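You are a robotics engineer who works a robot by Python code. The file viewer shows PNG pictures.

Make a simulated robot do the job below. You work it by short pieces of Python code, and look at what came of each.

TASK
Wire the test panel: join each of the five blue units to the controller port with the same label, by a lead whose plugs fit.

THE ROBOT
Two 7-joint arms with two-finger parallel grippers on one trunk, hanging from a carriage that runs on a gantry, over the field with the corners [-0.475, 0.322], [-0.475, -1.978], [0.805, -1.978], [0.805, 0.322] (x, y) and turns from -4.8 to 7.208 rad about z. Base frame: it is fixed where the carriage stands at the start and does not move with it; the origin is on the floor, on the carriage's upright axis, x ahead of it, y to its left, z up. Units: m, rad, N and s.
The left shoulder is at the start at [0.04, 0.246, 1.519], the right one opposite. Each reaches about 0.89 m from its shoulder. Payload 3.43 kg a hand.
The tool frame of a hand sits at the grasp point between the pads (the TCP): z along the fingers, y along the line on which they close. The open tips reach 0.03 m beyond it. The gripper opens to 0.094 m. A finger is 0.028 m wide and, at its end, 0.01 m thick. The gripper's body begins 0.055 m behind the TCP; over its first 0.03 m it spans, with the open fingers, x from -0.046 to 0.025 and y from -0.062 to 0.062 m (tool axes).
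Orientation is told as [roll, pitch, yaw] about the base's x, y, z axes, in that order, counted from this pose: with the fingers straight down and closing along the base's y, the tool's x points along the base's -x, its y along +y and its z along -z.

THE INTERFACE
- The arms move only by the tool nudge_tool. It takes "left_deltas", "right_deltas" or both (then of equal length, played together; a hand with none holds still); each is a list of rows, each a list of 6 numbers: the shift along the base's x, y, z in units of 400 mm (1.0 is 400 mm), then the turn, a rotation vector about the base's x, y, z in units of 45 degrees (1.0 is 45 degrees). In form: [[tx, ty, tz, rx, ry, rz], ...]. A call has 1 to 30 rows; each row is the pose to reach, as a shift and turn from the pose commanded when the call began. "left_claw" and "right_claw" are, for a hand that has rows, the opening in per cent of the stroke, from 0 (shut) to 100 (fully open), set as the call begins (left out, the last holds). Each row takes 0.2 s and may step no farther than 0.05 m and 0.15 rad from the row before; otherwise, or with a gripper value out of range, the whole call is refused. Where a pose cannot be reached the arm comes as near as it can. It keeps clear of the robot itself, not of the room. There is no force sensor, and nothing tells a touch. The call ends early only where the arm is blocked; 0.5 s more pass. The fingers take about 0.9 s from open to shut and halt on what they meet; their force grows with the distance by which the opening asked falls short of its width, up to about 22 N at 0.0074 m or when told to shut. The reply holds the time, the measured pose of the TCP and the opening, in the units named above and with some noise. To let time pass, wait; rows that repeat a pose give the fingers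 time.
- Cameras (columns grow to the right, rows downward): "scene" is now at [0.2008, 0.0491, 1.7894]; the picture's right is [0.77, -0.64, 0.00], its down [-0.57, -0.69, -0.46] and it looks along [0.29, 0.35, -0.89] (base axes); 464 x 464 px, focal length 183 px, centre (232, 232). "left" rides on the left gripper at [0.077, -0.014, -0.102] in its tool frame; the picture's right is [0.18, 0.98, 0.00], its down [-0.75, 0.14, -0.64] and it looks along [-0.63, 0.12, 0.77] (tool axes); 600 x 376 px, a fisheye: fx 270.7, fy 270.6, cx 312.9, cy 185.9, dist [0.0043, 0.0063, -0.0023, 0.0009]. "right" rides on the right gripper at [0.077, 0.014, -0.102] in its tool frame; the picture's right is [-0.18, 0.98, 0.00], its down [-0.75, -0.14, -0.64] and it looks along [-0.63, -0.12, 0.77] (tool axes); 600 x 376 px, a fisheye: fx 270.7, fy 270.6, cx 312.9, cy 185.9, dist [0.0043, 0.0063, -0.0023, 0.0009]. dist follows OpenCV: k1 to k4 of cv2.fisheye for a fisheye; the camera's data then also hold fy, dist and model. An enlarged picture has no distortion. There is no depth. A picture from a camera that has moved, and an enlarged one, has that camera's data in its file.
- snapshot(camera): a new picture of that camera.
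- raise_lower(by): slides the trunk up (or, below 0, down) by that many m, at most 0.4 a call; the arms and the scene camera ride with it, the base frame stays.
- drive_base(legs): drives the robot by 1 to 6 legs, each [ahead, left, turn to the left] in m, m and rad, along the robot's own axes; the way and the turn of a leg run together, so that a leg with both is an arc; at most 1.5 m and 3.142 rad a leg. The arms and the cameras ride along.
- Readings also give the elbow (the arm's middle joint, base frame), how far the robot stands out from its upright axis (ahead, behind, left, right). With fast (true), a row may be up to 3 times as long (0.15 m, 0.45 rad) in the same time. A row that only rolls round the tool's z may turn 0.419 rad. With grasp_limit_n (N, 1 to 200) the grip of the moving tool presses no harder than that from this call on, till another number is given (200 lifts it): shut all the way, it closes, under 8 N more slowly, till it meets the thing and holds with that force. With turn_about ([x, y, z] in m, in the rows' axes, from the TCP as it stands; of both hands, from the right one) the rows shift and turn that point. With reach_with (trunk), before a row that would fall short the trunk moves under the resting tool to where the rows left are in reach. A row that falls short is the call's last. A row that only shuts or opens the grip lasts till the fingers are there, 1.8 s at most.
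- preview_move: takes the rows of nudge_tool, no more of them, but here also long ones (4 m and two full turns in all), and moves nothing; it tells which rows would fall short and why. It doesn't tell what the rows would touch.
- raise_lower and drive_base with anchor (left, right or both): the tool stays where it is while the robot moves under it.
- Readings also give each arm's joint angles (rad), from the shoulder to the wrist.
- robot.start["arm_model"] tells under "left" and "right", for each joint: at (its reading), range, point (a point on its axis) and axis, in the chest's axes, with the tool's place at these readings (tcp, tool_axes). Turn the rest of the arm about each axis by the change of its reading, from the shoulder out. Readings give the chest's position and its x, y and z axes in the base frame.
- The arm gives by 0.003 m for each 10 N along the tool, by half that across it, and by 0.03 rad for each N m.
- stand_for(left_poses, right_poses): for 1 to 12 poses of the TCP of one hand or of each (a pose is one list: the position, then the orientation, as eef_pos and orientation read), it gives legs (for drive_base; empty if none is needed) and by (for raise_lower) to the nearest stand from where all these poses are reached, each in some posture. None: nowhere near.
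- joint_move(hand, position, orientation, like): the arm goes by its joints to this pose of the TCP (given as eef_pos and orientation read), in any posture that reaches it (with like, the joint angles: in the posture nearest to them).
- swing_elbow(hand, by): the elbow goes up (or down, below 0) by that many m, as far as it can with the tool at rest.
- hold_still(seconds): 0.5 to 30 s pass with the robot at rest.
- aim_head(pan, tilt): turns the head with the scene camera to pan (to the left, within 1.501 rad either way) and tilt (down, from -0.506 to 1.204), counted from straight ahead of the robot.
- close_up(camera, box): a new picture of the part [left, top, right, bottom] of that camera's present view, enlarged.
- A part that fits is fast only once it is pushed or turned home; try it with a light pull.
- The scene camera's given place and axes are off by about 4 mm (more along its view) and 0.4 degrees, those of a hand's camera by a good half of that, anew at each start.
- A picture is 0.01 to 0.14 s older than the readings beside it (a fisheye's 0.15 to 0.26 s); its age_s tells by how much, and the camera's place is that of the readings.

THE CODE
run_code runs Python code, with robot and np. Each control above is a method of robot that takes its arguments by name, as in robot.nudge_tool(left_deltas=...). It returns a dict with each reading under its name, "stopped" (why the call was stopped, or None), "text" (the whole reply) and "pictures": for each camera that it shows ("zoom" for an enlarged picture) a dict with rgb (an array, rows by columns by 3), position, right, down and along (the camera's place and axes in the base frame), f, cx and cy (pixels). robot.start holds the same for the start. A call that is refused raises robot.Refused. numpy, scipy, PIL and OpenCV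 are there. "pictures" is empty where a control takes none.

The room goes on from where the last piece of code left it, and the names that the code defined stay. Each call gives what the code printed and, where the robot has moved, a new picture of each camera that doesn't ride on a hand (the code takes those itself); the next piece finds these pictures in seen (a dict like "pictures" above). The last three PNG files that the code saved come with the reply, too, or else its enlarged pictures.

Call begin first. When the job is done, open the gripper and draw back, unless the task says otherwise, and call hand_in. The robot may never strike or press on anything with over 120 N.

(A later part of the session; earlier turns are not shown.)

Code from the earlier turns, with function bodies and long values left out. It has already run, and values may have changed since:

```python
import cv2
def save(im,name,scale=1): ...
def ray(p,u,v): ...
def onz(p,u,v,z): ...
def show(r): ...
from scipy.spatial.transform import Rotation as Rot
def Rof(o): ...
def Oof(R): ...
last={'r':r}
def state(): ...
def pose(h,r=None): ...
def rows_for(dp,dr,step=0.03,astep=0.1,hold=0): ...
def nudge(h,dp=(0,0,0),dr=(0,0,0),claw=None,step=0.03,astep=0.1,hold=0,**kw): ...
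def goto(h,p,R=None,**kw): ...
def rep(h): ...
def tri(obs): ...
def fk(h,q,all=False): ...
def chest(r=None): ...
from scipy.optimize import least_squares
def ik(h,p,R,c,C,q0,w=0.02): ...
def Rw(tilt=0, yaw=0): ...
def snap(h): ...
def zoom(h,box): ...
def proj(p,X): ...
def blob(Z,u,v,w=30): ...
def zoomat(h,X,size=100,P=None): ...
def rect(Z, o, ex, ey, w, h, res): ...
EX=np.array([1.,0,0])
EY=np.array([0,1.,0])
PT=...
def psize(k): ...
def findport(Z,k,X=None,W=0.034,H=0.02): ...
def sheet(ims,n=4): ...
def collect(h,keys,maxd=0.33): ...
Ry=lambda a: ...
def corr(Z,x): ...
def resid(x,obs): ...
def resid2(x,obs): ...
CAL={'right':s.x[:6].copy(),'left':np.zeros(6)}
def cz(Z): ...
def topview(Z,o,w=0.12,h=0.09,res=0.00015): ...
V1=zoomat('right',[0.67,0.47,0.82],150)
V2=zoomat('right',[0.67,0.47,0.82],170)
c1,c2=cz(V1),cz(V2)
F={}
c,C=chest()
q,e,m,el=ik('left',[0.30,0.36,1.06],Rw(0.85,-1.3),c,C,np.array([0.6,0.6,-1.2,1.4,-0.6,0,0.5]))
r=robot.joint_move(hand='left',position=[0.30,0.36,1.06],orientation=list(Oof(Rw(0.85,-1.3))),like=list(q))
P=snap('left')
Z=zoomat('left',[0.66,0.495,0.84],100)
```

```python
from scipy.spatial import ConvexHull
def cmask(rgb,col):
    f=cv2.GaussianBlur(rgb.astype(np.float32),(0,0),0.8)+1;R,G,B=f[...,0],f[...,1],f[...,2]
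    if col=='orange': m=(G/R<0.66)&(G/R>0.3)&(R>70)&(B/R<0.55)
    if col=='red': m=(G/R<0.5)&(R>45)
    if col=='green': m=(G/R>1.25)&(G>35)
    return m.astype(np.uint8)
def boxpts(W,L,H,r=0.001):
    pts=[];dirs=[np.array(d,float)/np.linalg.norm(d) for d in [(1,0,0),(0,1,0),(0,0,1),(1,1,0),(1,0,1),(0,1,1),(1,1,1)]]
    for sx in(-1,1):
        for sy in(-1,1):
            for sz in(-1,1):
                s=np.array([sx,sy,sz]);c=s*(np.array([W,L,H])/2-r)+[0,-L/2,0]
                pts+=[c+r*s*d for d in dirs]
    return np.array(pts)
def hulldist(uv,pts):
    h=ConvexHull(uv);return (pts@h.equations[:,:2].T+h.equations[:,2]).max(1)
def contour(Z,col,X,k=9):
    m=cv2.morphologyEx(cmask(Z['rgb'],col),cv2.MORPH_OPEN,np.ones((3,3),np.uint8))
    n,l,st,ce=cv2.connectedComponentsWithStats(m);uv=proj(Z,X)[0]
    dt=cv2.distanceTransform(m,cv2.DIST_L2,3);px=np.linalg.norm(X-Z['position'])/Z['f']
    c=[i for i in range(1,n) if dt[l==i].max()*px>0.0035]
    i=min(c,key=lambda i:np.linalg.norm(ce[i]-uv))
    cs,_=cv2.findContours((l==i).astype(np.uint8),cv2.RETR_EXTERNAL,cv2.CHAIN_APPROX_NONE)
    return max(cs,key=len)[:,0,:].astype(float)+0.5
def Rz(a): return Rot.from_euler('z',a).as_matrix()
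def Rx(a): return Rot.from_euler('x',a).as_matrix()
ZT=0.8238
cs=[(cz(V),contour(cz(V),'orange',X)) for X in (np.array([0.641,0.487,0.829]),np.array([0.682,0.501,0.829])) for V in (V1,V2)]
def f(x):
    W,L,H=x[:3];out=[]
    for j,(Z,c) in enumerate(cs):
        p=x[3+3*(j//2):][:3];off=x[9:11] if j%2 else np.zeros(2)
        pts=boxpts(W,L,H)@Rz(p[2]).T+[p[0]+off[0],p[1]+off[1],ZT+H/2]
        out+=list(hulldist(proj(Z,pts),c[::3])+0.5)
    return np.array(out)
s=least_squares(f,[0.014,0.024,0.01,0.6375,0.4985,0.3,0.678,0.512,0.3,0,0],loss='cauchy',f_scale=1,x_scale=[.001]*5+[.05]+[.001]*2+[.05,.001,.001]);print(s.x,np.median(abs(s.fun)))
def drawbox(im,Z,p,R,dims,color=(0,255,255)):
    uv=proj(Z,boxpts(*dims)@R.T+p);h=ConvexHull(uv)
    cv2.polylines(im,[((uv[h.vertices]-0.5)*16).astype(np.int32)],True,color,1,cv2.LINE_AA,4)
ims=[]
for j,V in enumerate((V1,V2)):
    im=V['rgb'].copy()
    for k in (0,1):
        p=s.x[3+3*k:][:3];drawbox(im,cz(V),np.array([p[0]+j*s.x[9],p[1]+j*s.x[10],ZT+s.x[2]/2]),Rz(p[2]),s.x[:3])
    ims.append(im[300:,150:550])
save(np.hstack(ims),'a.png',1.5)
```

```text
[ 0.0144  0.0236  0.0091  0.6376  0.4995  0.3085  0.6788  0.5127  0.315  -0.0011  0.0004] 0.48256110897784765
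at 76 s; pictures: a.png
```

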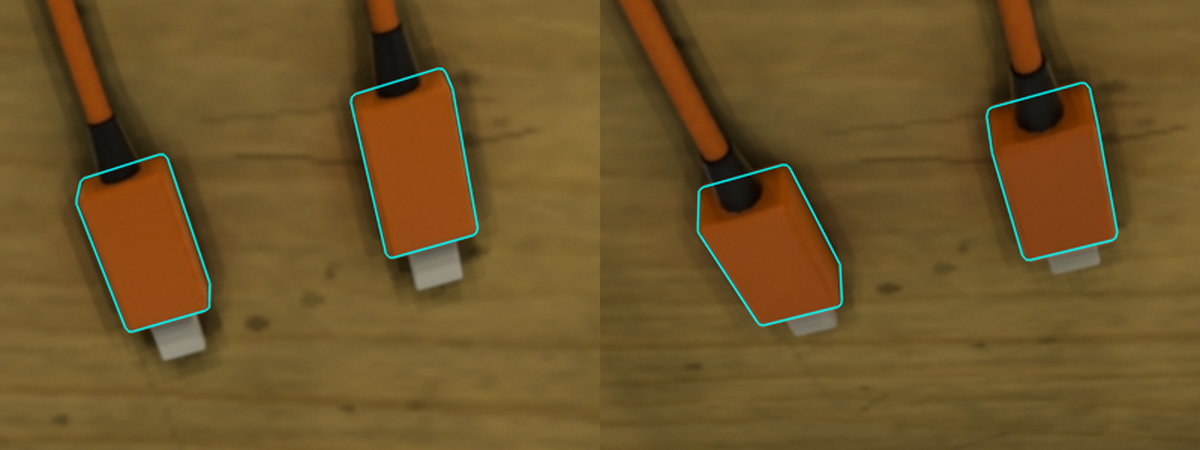

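```python
DIM={'orange':(0.0142,0.0236,0.0095)}
TILT=0.15
def settle(h,p,R,tol=0.0004,n=3,**kw):
    r=goto(h,p,R,**kw)
    for i in range(n):
        if r['stopped']: break
        p0,Rc=pose(h);e=np.array(p)-p0;er=Rot.from_matrix(R@Rc.T).as_rotvec()
        if np.linalg.norm(e)<tol and np.linalg.norm(er)<0.005: break
        if np.linalg.norm(e)>0.01: print('FAR',e,r['text']);break
        r=nudge(h,e,er,hold=1)
    return r
def fitplug(Z,col,X,yaw,z=None):
    W,L,H=DIM[col];Z=cz(Z);z=ZT+H/2 if z is None else z
    c=contour(Z,col,np.array([X[0],X[1],z])-Rz(yaw)@[0,L/2,0])
    f=lambda x:hulldist(proj(Z,boxpts(W,L,H)@Rz(x[2]).T+[x[0],x[1],z]),c[::2])+0.5
    m=onz(Z,*c.mean(0),z)+Rz(yaw)@[0,L/2,0]
    s=least_squares(f,[m[0],m[1],yaw],loss='cauchy',f_scale=1.5,x_scale=[.001,.001,.05])
    im=Z['rgb'].copy();p=np.array([s.x[0],s.x[1],z]);drawbox(im,Z,p,Rz(s.x[2]),DIM[col])
    return p,s.x[2],float(np.median(abs(s.fun))),im
def grasp_pose(p,yaw,up=0.0,back=0.017,tilt=None):
    tilt=TILT if tilt is None else tilt
    R=Rw(tilt,yaw);tip=np.array(p)-Rz(yaw)@[0,back,0];tip[2]=ZT+0.001+0.014*np.sin(tilt)+up
    return tip-0.03*R[:,2],R
gp,gR=grasp_pose([0.6783,0.5129,0],0.315,0.016)
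goto('right',gp+[0,0,0.012],gR,claw=32)
settle('right',gp,gR);state();rep('right')
Z=zoomat('right',[0.68,0.5,0.83],120);p,yaw,e,im=fitplug(Z,'orange',[0.678,0.513],0.3);print(p,yaw,e)
save(im[::-1,::-1],'a.png',1.5)
ZL=zoomat('left',[0.68,0.5,0.84],100);save(ZL['rgb'][::-1,::-1],'b.png',1.5)
```

```text
right [0.6832, 0.4929, 0.8723] [-0.003, -0.147, 1.881] 0.0303 J [0.78, 0.653, -1.265, 1.216, -0.958, -0.482, 1.538] elb [0.8442, 0.2376, 1.2516] t 80.3
[0.6796 0.5116 0.8286] 0.3111517804678027 0.4361319385428146
at 80 s; pictures: scene, a.png, b.png
```

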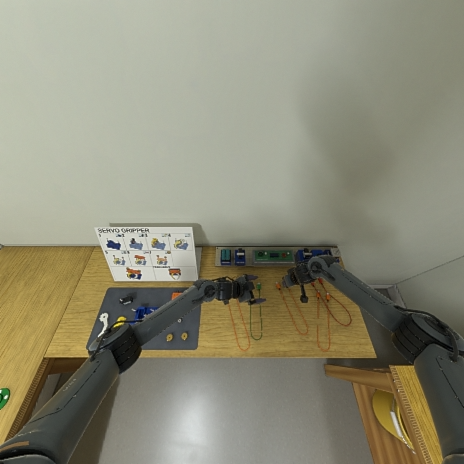

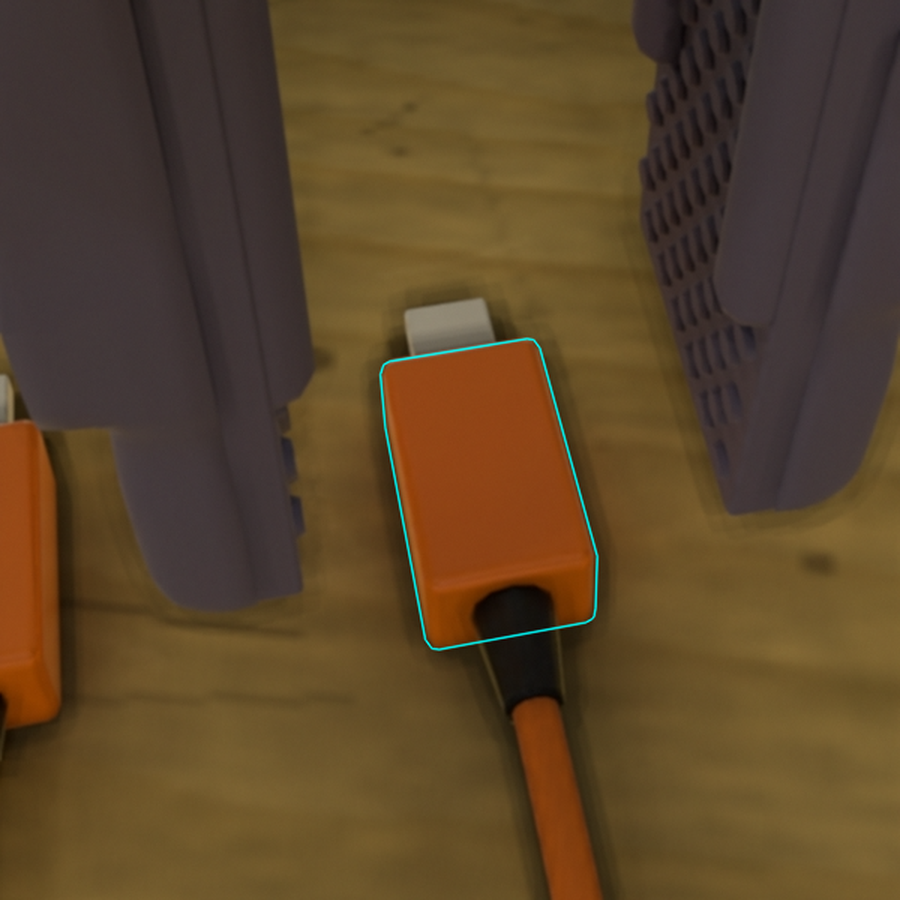

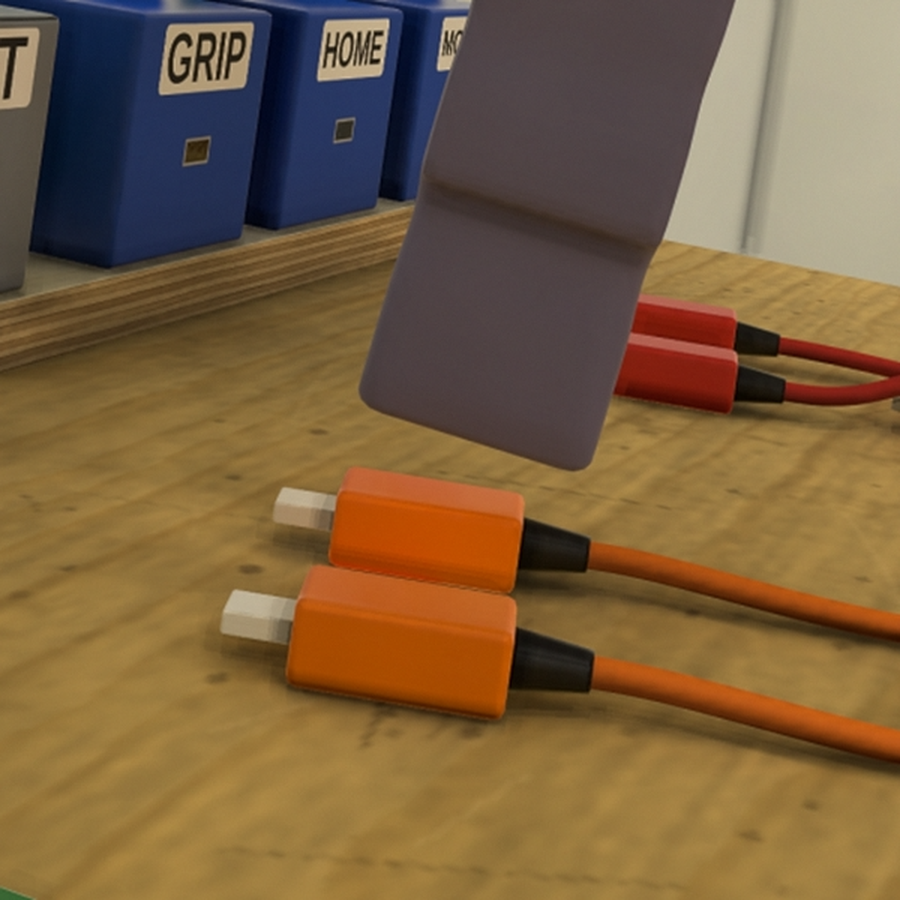

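```python
gp,gR=grasp_pose(p,yaw,0.004,back=0.0165)
settle('right',gp,gR,step=0.008);state();rep('right');print(gp)
Z=zoomat('right',[0.68,0.5,0.83],120);p2,yaw2,e,im=fitplug(Z,'orange',p,yaw);print(p2,yaw2,e)
save(im[::-1,::-1],'a.png',1.2)
ZL=zoomat('left',[0.68,0.5,0.83],60);save(ZL['rgb'][::-1,::-1],'b.png',1.5)
```

```text
right [0.6858, 0.4915, 0.8601] [0.0, -0.155, 1.881] 0.0303 J [0.761, 0.648, -1.272, 1.194, -0.916, -0.471, 1.508] elb [0.8455, 0.2353, 1.2495] t 83.6
[0.6861 0.4916 0.8606]
[0.6803 0.5118 0.8286] 0.3098278041945776 0.39826451499466486
at 84 s; pictures: scene, a.png, b.png
```

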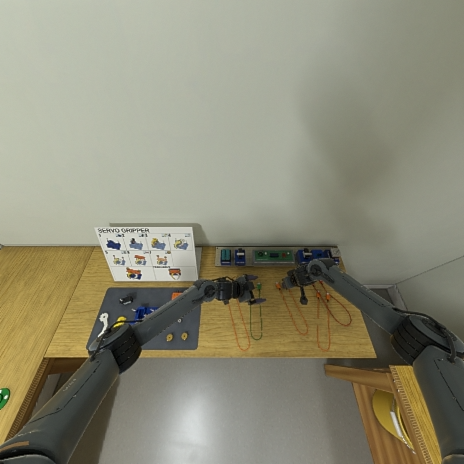

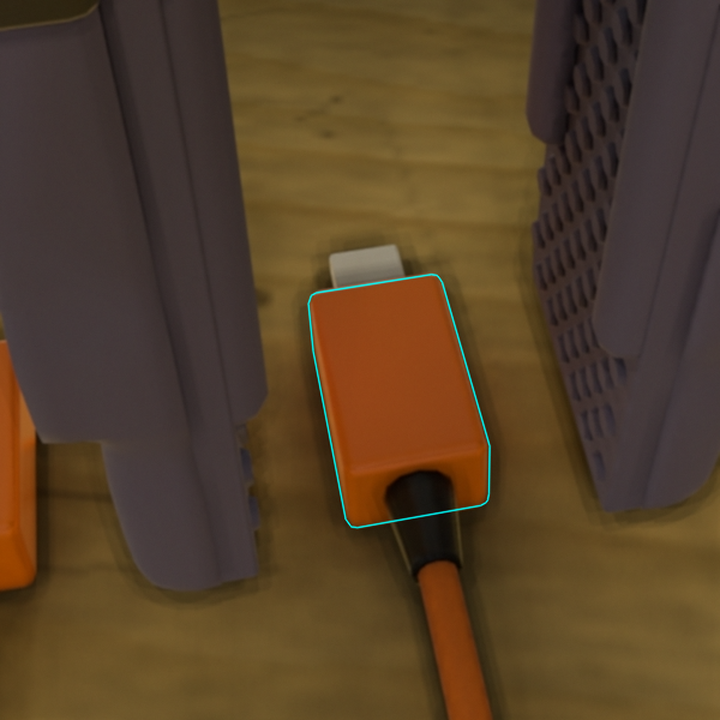

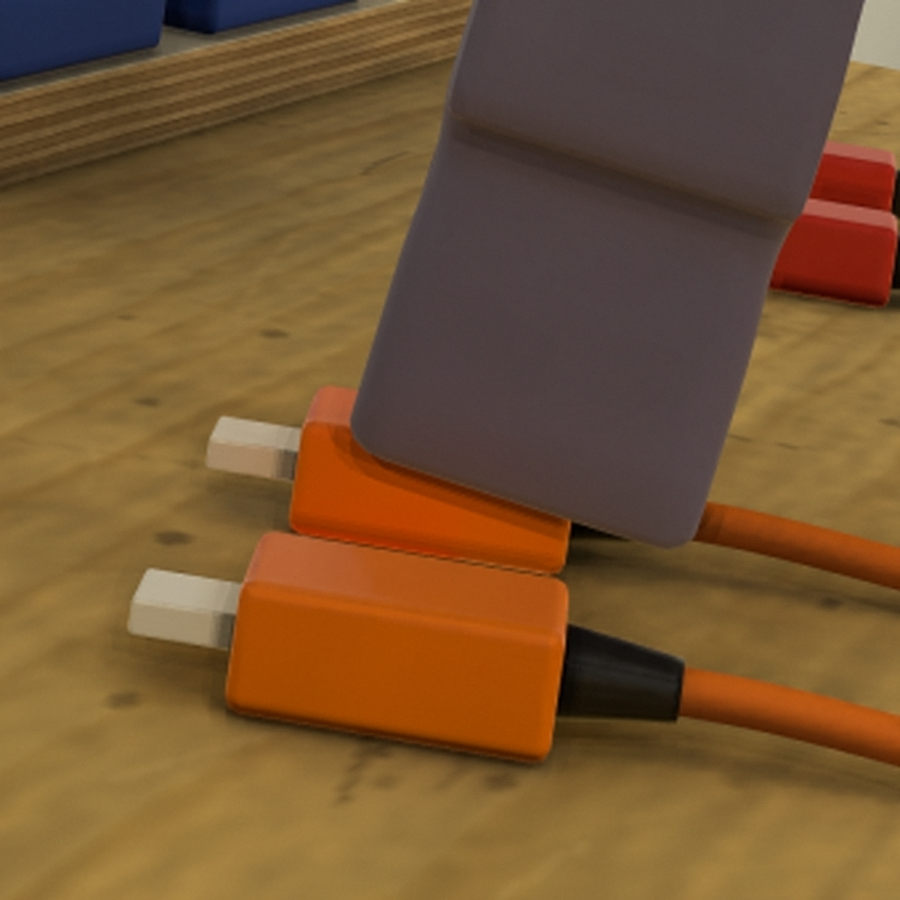

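```python
for i in range(2):
    nudge('right',[0,0,-0.00275],hold=1);rep('right')
nudge('right',[0,0,0],claw=20,hold=4);rep('right')
ZL=zoomat('left',[0.68,0.5,0.83],60);save(ZL['rgb'][::-1,::-1],'b.png',1.2)
Z=zoomat('right',[0.68,0.5,0.83],120);p2,yaw2,e,im=fitplug(Z,'orange',p,yaw);print(p2,yaw2,e)
save(im[::-1,::-1],'a.png',1.2)
```

```text
right [0.6858, 0.4913, 0.8574] [0.0, -0.155, 1.881] 0.0303 J [0.759, 0.642, -1.274, 1.185, -0.909, -0.468, 1.501] elb [0.8428, 0.2345, 1.247] t 84.1
right [0.685, 0.4911, 0.8541] [0.0, -0.155, 1.881] 0.0303 J [0.757, 0.637, -1.276, 1.173, -0.902, -0.466, 1.494] elb [0.842, 0.2352, 1.2446] t 84.5
right [0.6849, 0.4912, 0.8542] [0.0, -0.155, 1.881] 0.0192 J [0.757, 0.637, -1.276, 1.173, -0.902, -0.466, 1.494] elb [0.842, 0.2352, 1.2446] t 86.1
[0.6783 0.5128 0.8286] 0.30771513706094034 1.347712742296494
at 86 s; pictures: scene, b.png, a.png
```

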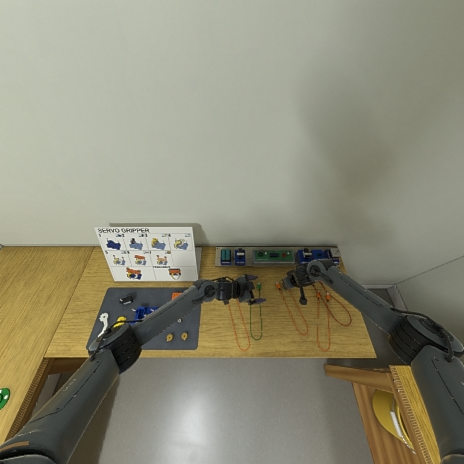

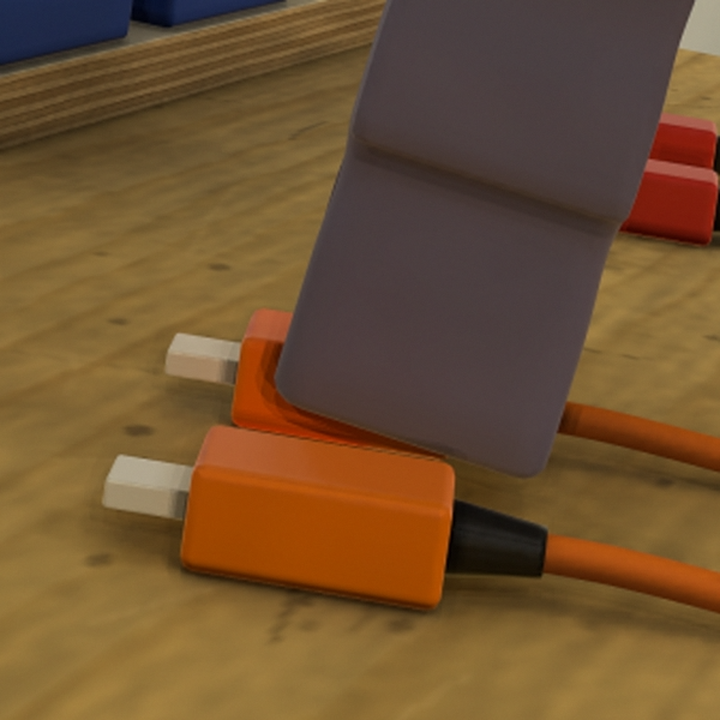

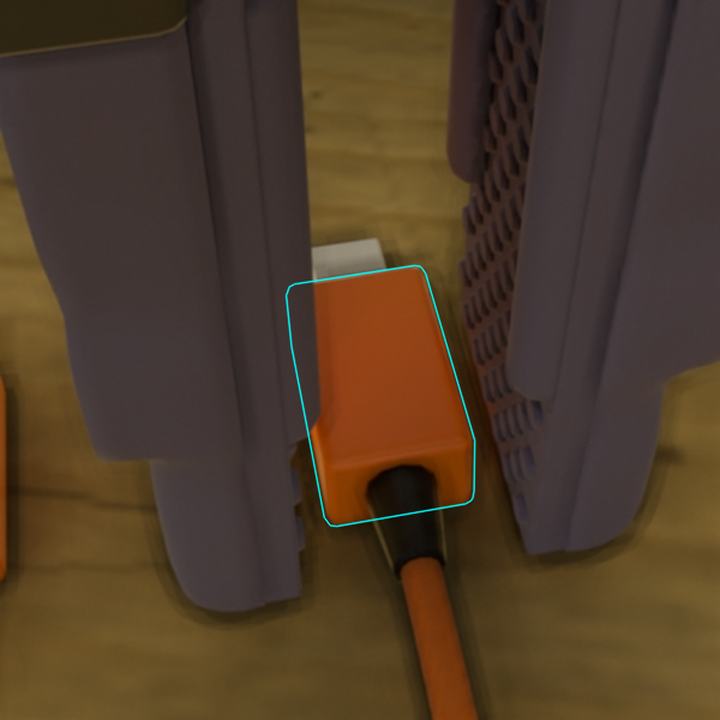

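```python
Zpre=Z
nudge('right',[0,0,0],claw=0,hold=5);rep('right')
Z0=zoomat('right',[0.68,0.505,0.83],100);pose0=pose('right')
ZL0=zoomat('left',[0.68,0.5,0.83],60)
nudge('right',[0,0,0.03],step=0.01,hold=1);state();rep('right')
Z1=zoomat('right',[0.68,0.505,0.86],100)
ZL1=zoomat('left',[0.68,0.5,0.86],60)
save(np.hstack([Z0['rgb'][::-1,::-1],Z1['rgb'][::-1,::-1]]),'a.png');save(np.hstack([ZL0['rgb'][::-1,::-1],ZL1['rgb'][::-1,::-1]]),'b.png')
```

```text
right [0.6849, 0.4912, 0.8542] [0.0, -0.155, 1.881] 0.0129 J [0.757, 0.637, -1.276, 1.173, -0.902, -0.466, 1.494] elb [0.842, 0.2352, 1.2446] t 87.9
right [0.6872, 0.4908, 0.885] [0.0, -0.155, 1.881] 0.0129 J [0.773, 0.684, -1.241, 1.276, -0.983, -0.494, 1.557] elb [0.8522, 0.2318, 1.2556] t 89.5
at 90 s; pictures: scene, a.png, b.png
```

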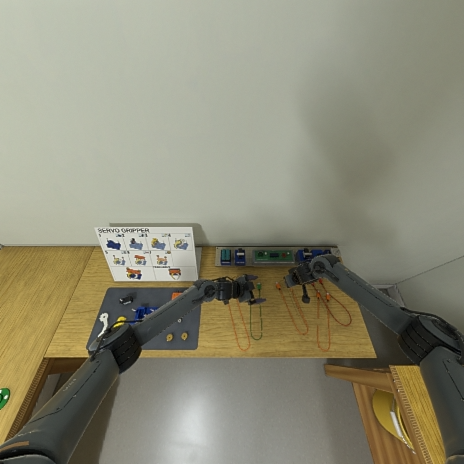

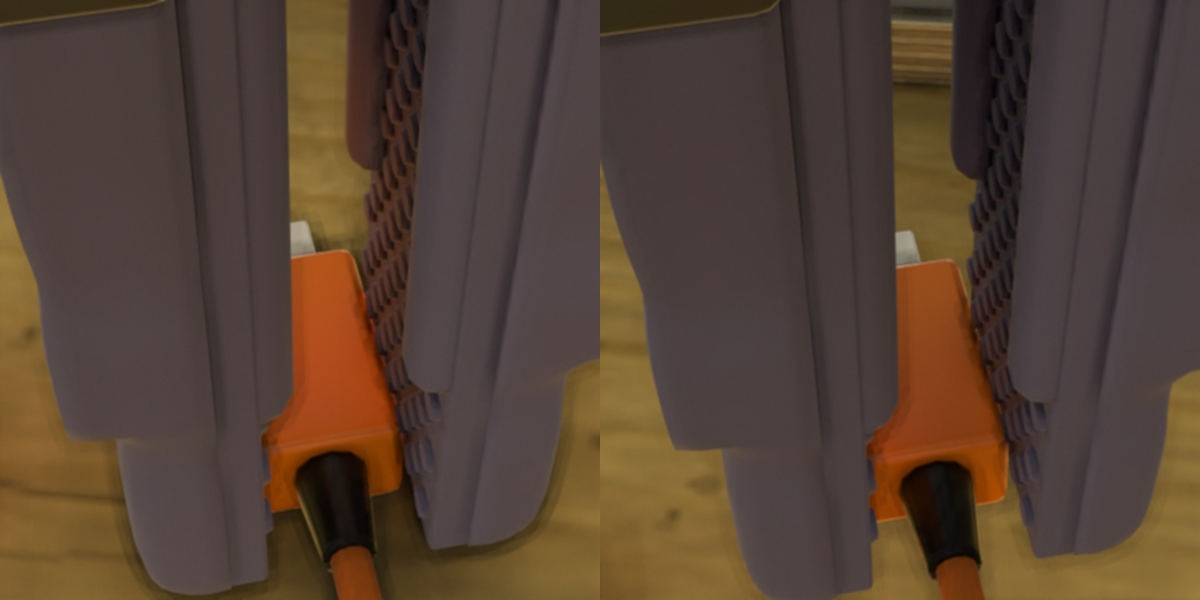

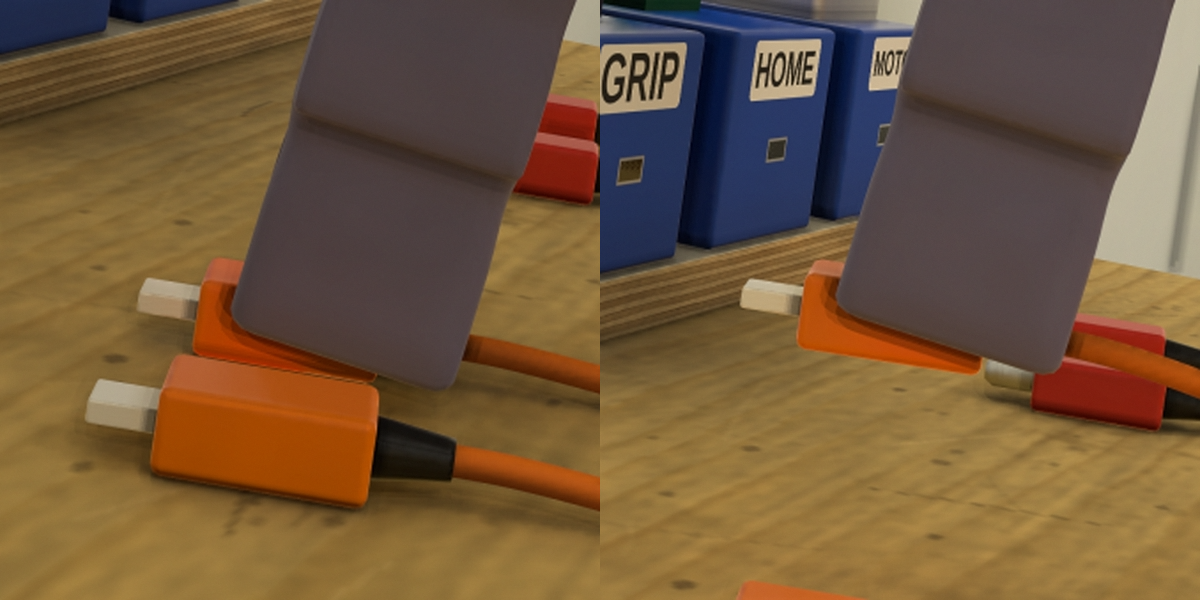

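```python
TIP={'orange':(0.0080,0.0085,0.003)}
def inhand(p,ps):
    v=ps[1].T@(np.array(p)-ps[0]);v[1]=0;return v
G=dict(col='orange',v=inhand([0.6793,0.5123,0.8286],pose0));print(G)
def pre_pose(k,gap):
    R=Rw(G.get('tilt',TILT),0);return PT[k]-EY*(gap+TIP[G['col']][1])-R@G['v'],R
pp,pR=pre_pose('cLIFT',0.008)
goto('right',pp-EY*0.02,pR,step=0.02)
nudge('left',[0.04,0.02,0]);
settle('right',pp,pR,step=0.01);state();rep('right')
def look(k,name='a.png',sc=1.0,sr=50,sl=40):
    X=PT[k]-EY*0.005
    a=zoomat('right',X,sr);b=zoomat('left',X,sl)
    save(np.hstack([a['rgb'][::-1,::-1],b['rgb'][::-1,::-1]]),name,sc);return a,b
a,b=look('cLIFT');print(a['f'],b['f'])
```

```text
{'col': 'orange', 'v': array([-0.0176,  0.    ,  0.0287])}
right [0.7071, 0.5541, 0.8784] [0.005, -0.151, 1.574] 0.0129 J [0.841, 0.52, -1.168, 0.909, -0.983, -0.478, 1.646] elb [0.8088, 0.2654, 1.2545] t 94.4
2238.3 2238.3
at 94 s; pictures: scene, a.png
```

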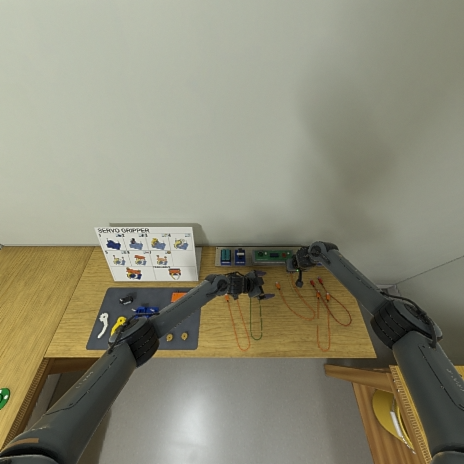

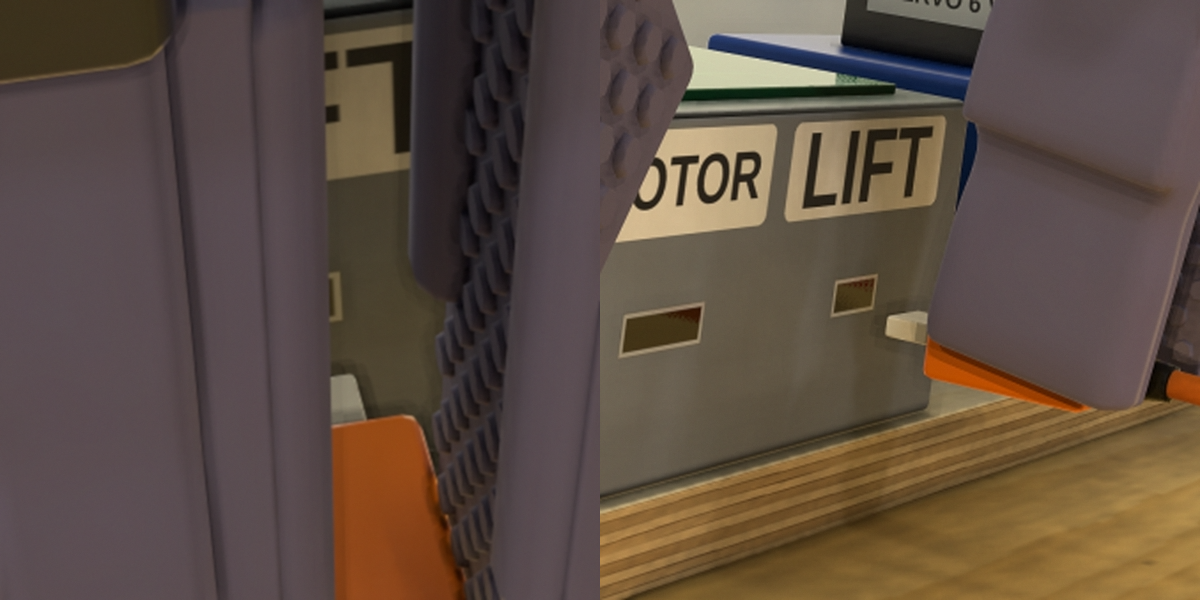

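```python
def crop(Z,X,half=75,sc=4):
    u,v=proj(cz(Z),X)[0];u=int(np.clip(round(u),half,600-half));v=int(np.clip(round(v),half,600-half))
    im=Z['rgb'][v-half:v+half,u-half:u+half][::-1,::-1]
    im=cv2.resize(im,None,fx=sc,fy=sc,interpolation=cv2.INTER_CUBIC)
    Y=cz(Z);Y['rgb']=np.ascontiguousarray(im);Y['right']=-Y['right'];Y['down']=-Y['down']
    Y['f']=Z['f']*sc;Y['cx']=(u+half-Z['cx'])*sc;Y['cy']=(v+half-Z['cy'])*sc
    return Y
def bright(im,g=1.0): return np.clip(im.astype(float)*g,0,255).astype(np.uint8)
ca=crop(a,PT['cLIFT']+[0.004,-0.004,0],100,3);cb=crop(b,PT['cLIFT']+[0,-0.005,0])
save(np.hstack([bright(ca['rgb'],1.6),cb['rgb']]),'a.png')
```

```text
at 94 s; pictures: a.png
```

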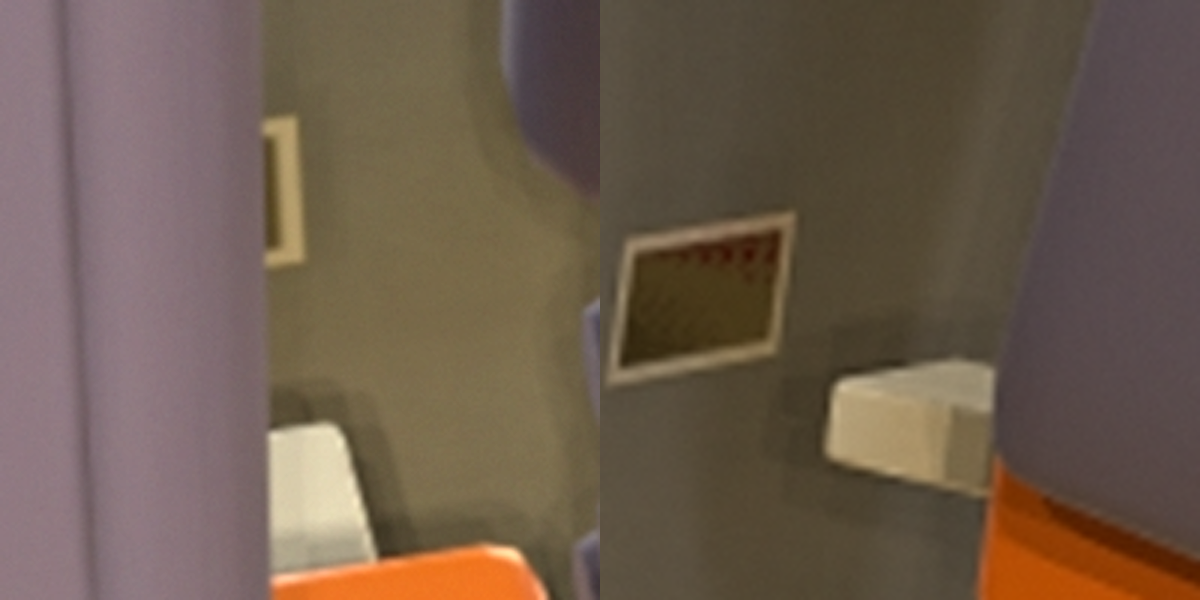

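```python
def solve_rel(k,obs,tipd,free=False):
    # obs: list of (crop,{name:(u,v)}); names pTR.. port rim corners, tTR.. tip front corners
    w,h=psize(k);sg=lambda n:np.array([1 if n[2]=='R' else -1 if n[2]=='L' else 0,0,1 if n[1]=='T' else -1 if n[1]=='B' else 0])
    def f(x):
        out=[];pd=x[7:9] if free else RIM[k[1:]];td=x[9:11] if free else tipd
        for j,(Z,d) in enumerate(obs):
            for n,uv in d.items():
                X=PT[k]+(sg(n)*[pd[0],0,pd[1]]/2 if n[0]=='p' else x[:3]+sg(n)*[td[0],0,td[1]]/2)
                out+=list((proj(Z,X)[0]+x[3+2*j:5+2*j]-uv)/Z['f']*np.linalg.norm(X-Z['position'])*1000)
        return np.array(out)
    x0=np.r_[0,-0.005,0,np.zeros(4),[0.010,0.005,0.008,0.003] if free else []]
    s=least_squares(f,x0,x_scale=np.r_[[.001]*3,[10]*4,[.001]*(4 if free else 0)])
    return s.x,s.fun
RIM={'LIFT':(0.0101,0.005),'GRIP':(0.0101,0.005),'HOME':(0.0101,0.005)}
obs=[(ca,dict(pTR=(296,115),pBR=(305,261),tTR=(338,421))),(cb,dict(pTL=(27,236),pTR=(196,211),pBR=(176,354),pBL=(6,386),tTL=(233,380),tBL=(223,457),tTR=(350,358)))]
x,e=solve_rel('cLIFT',obs,None,True);print(x*1000,e.round(2))
x,e=solve_rel('cLIFT',obs,(0.0078,0.0028));print(x*1000,e.round(2))
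```

```text
[     1.1343     -7.1981     -2.5724 -18748.2485   2401.4385 -76792.0856  22808.0968     10.4268      5.1158      7.3854      2.6491] [ 0.01 -0.07 -0.02  0.04  0.01  0.02 -0.02  0.08 -0.02 -0.04  0.02 -0.03  0.03  0.    0.    0.02 -0.   -0.   -0.02 -0.03]
[     0.7595     -7.4504     -2.4787 -12762.9663    751.4236 -76639.4212  23035.0043] [ 0.   -0.04 -0.03 -0.02  0.03  0.06  0.08  0.13 -0.11  0.04 -0.06 -0.06  0.14 -0.06 -0.08 -0.03 -0.1   0.11  0.14 -0.13]
at 94 s; pictures: none, as the robot has not moved
```

```python
RIM={k:(0.0104,0.0051) for k in('LIFT','GRIP','HOME')};TF={'orange':(0.0074,0.00265)}
def look2(k,name='a.png',g=1.6):
    X=PT[k]-EY*0.004
    a=zoomat('right',X,50);b=zoomat('left',X,40)
    ca=crop(a,PT[k]+[0.003,-0.003,0],100,3);cb=crop(b,PT[k]+LOFF+[0,-0.003,0])
    save(np.hstack([bright(ca['rgb'],g),cb['rgb']]),name);return ca,cb
LOFF=np.array([0,0.002,0.0])
nudge('right',[-0.0011,0.005,0.0025],hold=2);rep('right')
ca2,cb2=look2('cLIFT')
```

```text
right [0.7047, 0.5591, 0.8829] [0.005, -0.151, 1.574] 0.0129 J [0.853, 0.51, -1.166, 0.888, -0.988, -0.475, 1.639] elb [0.804, 0.2703, 1.2551] t 95.2
at 95 s; pictures: scene, a.png
```

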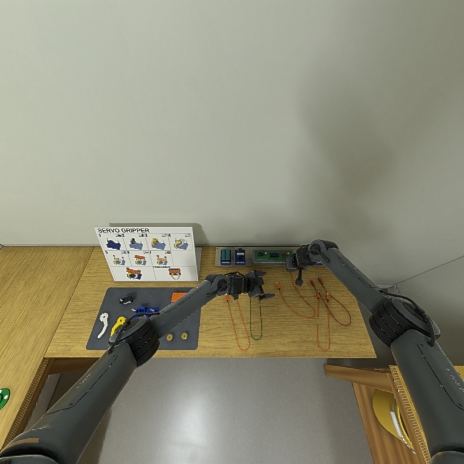

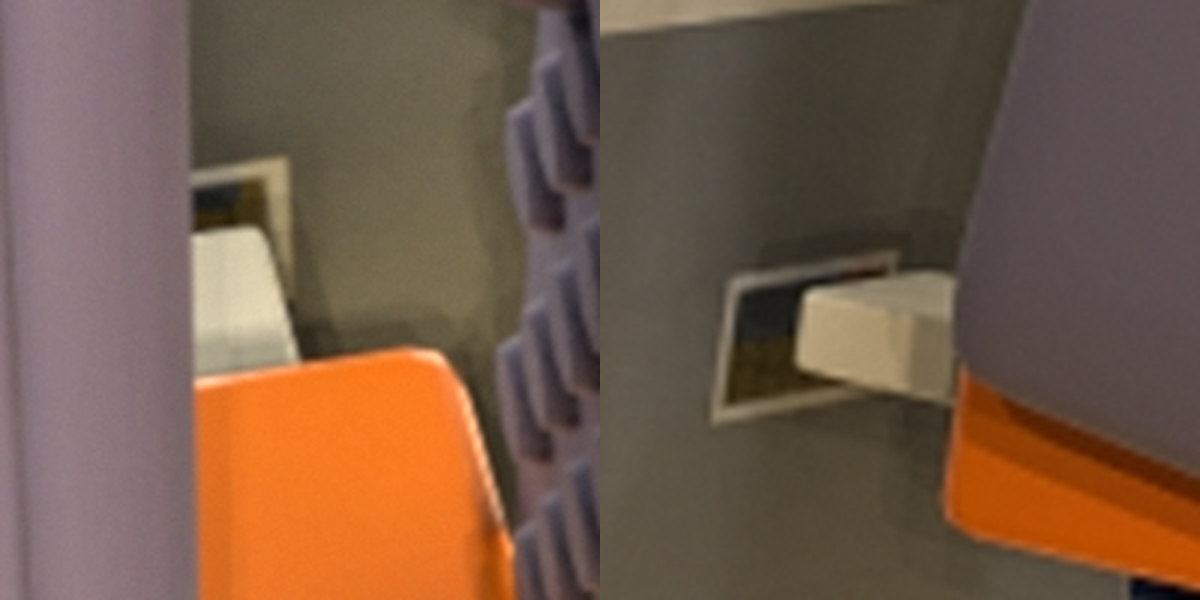

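```python
obs=[(ca2,dict(pTR=(288,156),tTR=(260,224))),(cb2,dict(pTL=(131,275),pTR=(299,250),pBL=(110,424),tTL=(204,290),tBL=(194,366),tTR=(320,269)))]
x,e=solve_rel('cLIFT',obs,TF['orange']);print(x[:3]*1000,e.round(2))
```

```text
[ 0.409  -1.7538  0.8928] [ 0.02  0.05 -0.02 -0.05 -0.04  0.04 -0.01 -0.06  0.02 -0.02 -0.02  0.   -0.03  0.01  0.09  0.03]
at 95 s; pictures: none, as the robot has not moved
```

```python
def track(ref,pts,new,half=22,srch=130):
    out={};sc={}
    g0=cv2.GaussianBlur(ref['rgb'],(0,0),1.5).astype(np.float32);g1=cv2.GaussianBlur(new['rgb'],(0,0),1.5).astype(np.float32)
    for n,(u,v) in pts.items():
        iu,iv=int(round(u)),int(round(v));T=g0[max(0,iv-half):iv+half,max(0,iu-half):iu+half]
        ou,ov=u-max(0,iu-half),v-max(0,iv-half)
        l,t=max(0,iu-srch),max(0,iv-srch);M=cv2.matchTemplate(g1[t:iv+srch,l:iu+srch],T,cv2.TM_SQDIFF)
        j,i=np.unravel_index(np.argmin(M),M.shape);out[n]=(l+i+ou,t+j+ov);sc[n]=round(float(np.sqrt(M.min()/T.size)),1)
    return out,sc
def mark(Z,d,g=1.0):
    im=bright(Z['rgb'],g)
    for n,(u,v) in d.items(): cv2.circle(im,(int(u),int(v)),3,(255,0,255) if n[0]=='p' else (0,255,0),-1)
    return im
def measure(k,ref):
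    ca,cb=look2(k);obs=[];scs=[]
    for (Z,d),N in zip(ref,(ca,cb)):
        o,sc=track(Z,d,N);obs.append((N,o));scs.append(sc)
    x,e=solve_rel(k,obs,TF[G['col']])
    save(np.hstack([mark(*obs[0],1.6),mark(*obs[1])]),'a.png',0.8)
    print('off',(x[:3]*1000).round(2),'res',abs(e).max().round(2),'match',max(max(s.values()) for s in scs))
    return x[:3],abs(e).max()
ref=[(ca2,dict(pTR=(288,156),tTR=(260,224))),(cb2,dict(pTL=(131,275),pBL=(110,424),tTL=(204,290),tBL=(194,366)))]
off,e=measure('cLIFT',ref)
for i in range(3):
    d=-off*[1,0,1]
    if np.linalg.norm(d)<0.0002 or e>0.3: break
    nudge('right',d,hold=2);print(d*1000,pose('right')[0])
    off,e=measure('cLIFT',ref)
```

```text
off [ 0.49 -1.77  0.85] res 0.04 match 7.8
[-0.4908  0.     -0.8546] [0.7039 0.5586 0.8812]
off [ 1.96  0.3  -0.79] res 0.61 match 27.8
at 96 s; pictures: scene, a.png
```

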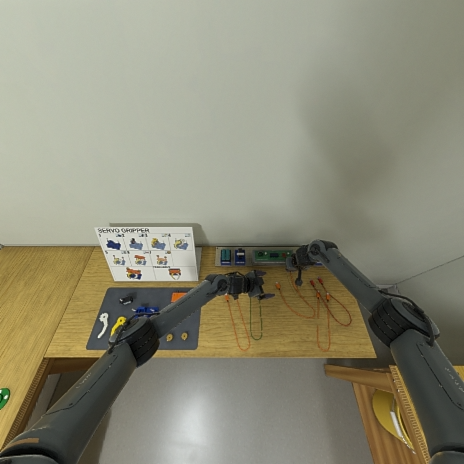

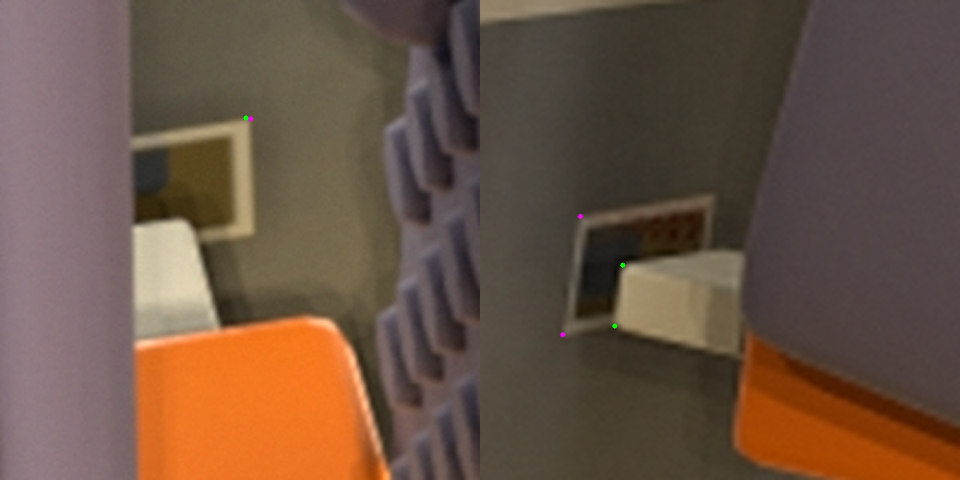

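```python
def samepix(Z,uv,N):
    return ((uv[0]-Z['cx'])/Z['f']*N['f']+N['cx'],(uv[1]-Z['cy'])/Z['f']*N['f']+N['cy'])
def measure(k,ref,quiet=False):
    ca,cb=look2(k);obs=[];scs=[]
    for j,((Z,d),N) in enumerate(zip(ref,(ca,cb))):
        o,sc=track(Z,d,N)
        if j==0:
            for n in d:
                if n[0]=='t': o[n]=samepix(Z,d[n],N);sc[n]=0
        obs.append((N,o));scs.append(sc)
    x,e=solve_rel(k,obs,TF[G['col']])
    save(np.hstack([mark(*obs[0],1.6),mark(*obs[1])]),'a.png',0.8)
    if not quiet: print('off',(x[:3]*1000).round(2),'res',abs(e).max().round(2),'match',max(max(s.values()) for s in scs),'read',pose('right')[0],'J',last['r']['right_joint angles'])
    return x[:3],abs(e).max()
measure('cLIFT',ref)
for i in range(2): state();measure('cLIFT',ref)
for d in ([0,-0.001,0],[0,0,0],[0,0,0.0005],[0,0,0.0005],[0.0005,0,0],[0.0005,0,0],[0,0,0]):
    nudge('right',d,hold=2);print(d);measure('cLIFT',ref)
```

```text
off [-0.91 -2.06 -0.54] res 0.05 match 24.5 read [0.7039 0.5586 0.8812] J [0.852, 0.504, -1.168, 0.885, -0.986, -0.475, 1.637]
off [-0.99 -2.06 -0.52] res 0.03 match 25.7 read [0.7038 0.5586 0.8812] J [0.852, 0.504, -1.168, 0.885, -0.986, -0.475, 1.637]
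off [-1.01 -2.07 -0.47] res 0.05 match 26.5 read [0.7039 0.5586 0.8813] J [0.852, 0.504, -1.168, 0.885, -0.986, -0.475, 1.637]
[0, -0.001, 0]
off [-1.17 -3.1  -0.56] res 0.04 match 22.1 read [0.7029 0.5575 0.8806] J [0.85, 0.508, -1.166, 0.892, -0.986, -0.476, 1.641]
[0, 0, 0]
off [-0.98 -3.05 -0.53] res 0.03 match 28.1 read [0.7031 0.5575 0.8806] J [0.85, 0.508, -1.166, 0.892, -0.986, -0.476, 1.641]
[0, 0, 0.0005]
off [-1.19 -3.09  0.45] res 0.03 match 27.8 read [0.7039 0.5584 0.8814] J [0.85, 0.51, -1.166, 0.895, -0.988, -0.478, 1.642]
[0, 0, 0.0005]
off [-1.03 -3.09  0.46] res 0.02 match 28.9 read [0.704  0.5584 0.8814] J [0.85, 0.51, -1.166, 0.895, -0.988, -0.478, 1.642]
[0.0005, 0, 0]
off [ 0.02 -3.05  0.4 ] res 0.03 match 28.1 read [0.7044 0.5591 0.882 ] J [0.85, 0.511, -1.166, 0.894, -0.988, -0.476, 1.641]
[0.0005, 0, 0]
off [ 0.04 -3.07  0.38] res 0.03 match 29.2 read [0.7045 0.5591 0.882 ] J [0.85, 0.511, -1.166, 0.894, -0.988, -0.476, 1.641]
[0, 0, 0]
off [ 0.05 -3.02  0.37] res 0.07 match 26.9 read [0.7045 0.5591 0.8821] J [0.85, 0.511, -1.166, 0.894, -0.988, -0.476, 1.641]
at 102 s; pictures: scene, a.png
```

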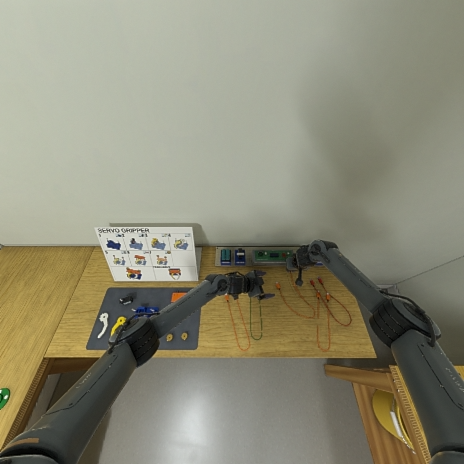

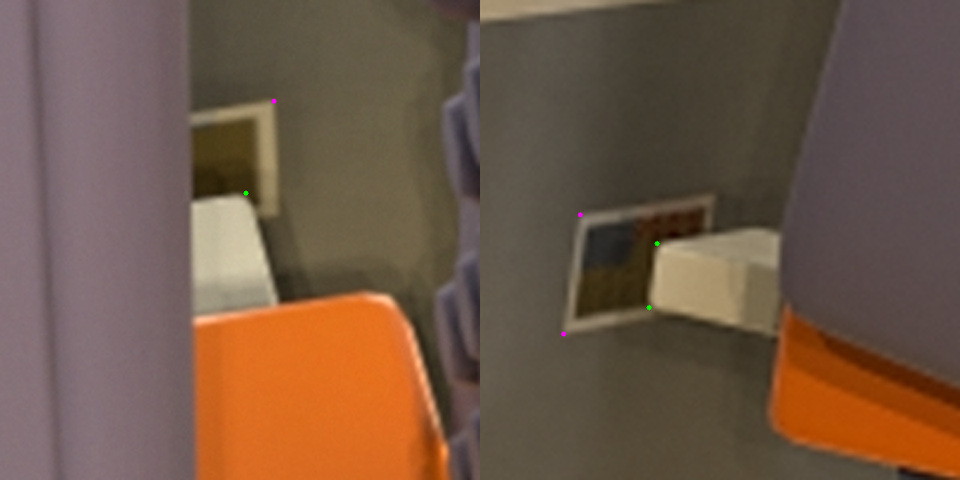

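```python
ims=[]
for d in (0.002,0.002,0.002):
    nudge('right',[0,d,0],hold=2);rep('right')
    if not ims: measure('cLIFT',ref)
    ca,cb=look2('cLIFT');ims.append(np.vstack([bright(ca['rgb'],1.6),cb['rgb']]))
save(np.hstack(ims),'a.png',0.6)
```

```text
right [0.7048, 0.5601, 0.8823] [0.003, -0.151, 1.574] 0.0129 J [0.855, 0.504, -1.166, 0.88, -0.986, -0.473, 1.635] elb [0.8037, 0.2677, 1.2558] t 102.4
off [ 0.27 -0.94  0.46] res 0.03 match 16.3 read [0.7048 0.5601 0.8823] J [0.855, 0.504, -1.166, 0.88, -0.986, -0.473, 1.635]
right [0.7048, 0.5631, 0.8814] [0.005, -0.149, 1.574] 0.0129 J [0.859, 0.497, -1.166, 0.866, -0.988, -0.469, 1.628] elb [0.7979, 0.2738, 1.2535] t 103.1
right [0.7042, 0.5619, 0.8816] [0.004, -0.146, 1.576] 0.0129 J [0.862, 0.492, -1.166, 0.855, -0.99, -0.468, 1.625] elb [0.7999, 0.2733, 1.2554] t 103.8
at 104 s; pictures: scene, a.png
```

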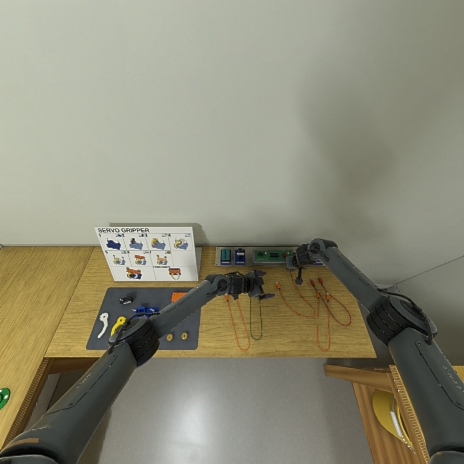

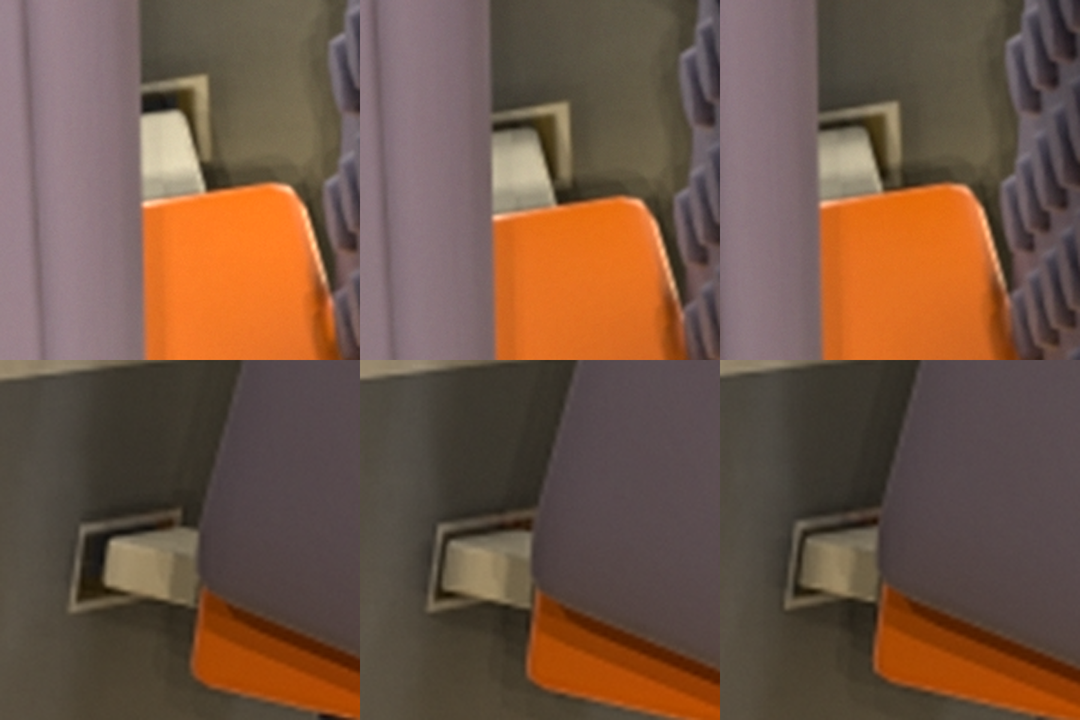

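```python
def pushview(k,steps,sc=0.6):
    ims=[]
    for d in steps:
        d=[0,d,0] if np.isscalar(d) else d
        nudge('right',d,hold=2);r=last['r'];c,C=chest();P,RR=fk('right',r['right_joint angles'])
        print(r['right_eef_pos'],r['right_orientation'],r['right_finger_gap'],'fk',C@P+c)
        ca,cb=look2(k);ims.append(np.vstack([bright(ca['rgb'],1.6),cb['rgb']]))
    save(np.hstack(ims),'a.png',sc)
pushview('cLIFT',[0.002,0.002])
```

```text
[0.7051, 0.5637, 0.8828] [0.003, -0.144, 1.576] 0.0129 fk [0.704  0.5647 0.8811]
[0.7048, 0.5628, 0.8821] [0.005, -0.142, 1.576] 0.0129 fk [0.7053 0.5646 0.8828]
at 105 s; pictures: scene, a.png
```

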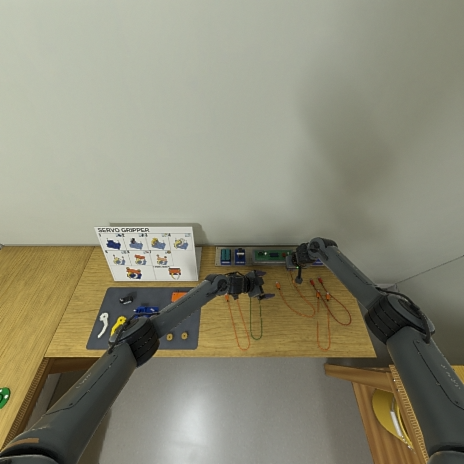

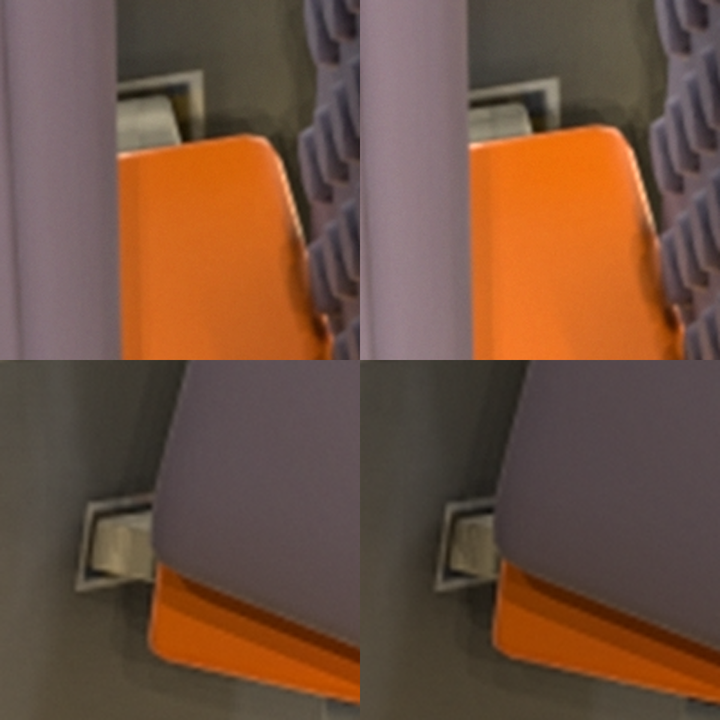

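```python
pushview('cLIFT',[0.002,0.002,0.002]);print(last['r']['chest position'],last['r']['robot x, y, heading'],last['r']['chest axes'])
```

```text
[0.7053, 0.5658, 0.8816] [-0.005, -0.135, 1.571] 0.0129 fk [0.704  0.5662 0.8834]
[0.7048, 0.5698, 0.8829] [-0.004, -0.139, 1.568] 0.0129 fk [0.7034 0.5696 0.8827]
[0.7048, 0.57, 0.8829] [-0.004, -0.136, 1.567] 0.0129 fk [0.7037 0.5697 0.8829]
[0.4161, -0.0114, 1.4508] [0.4159, -0.0101, 1.573] [[0.0029, 1.0, -0.0013], [-1.0, 0.0029, -0.0002], [-0.0002, 0.0013, 1.0]]
at 107 s; pictures: scene, a.png
```

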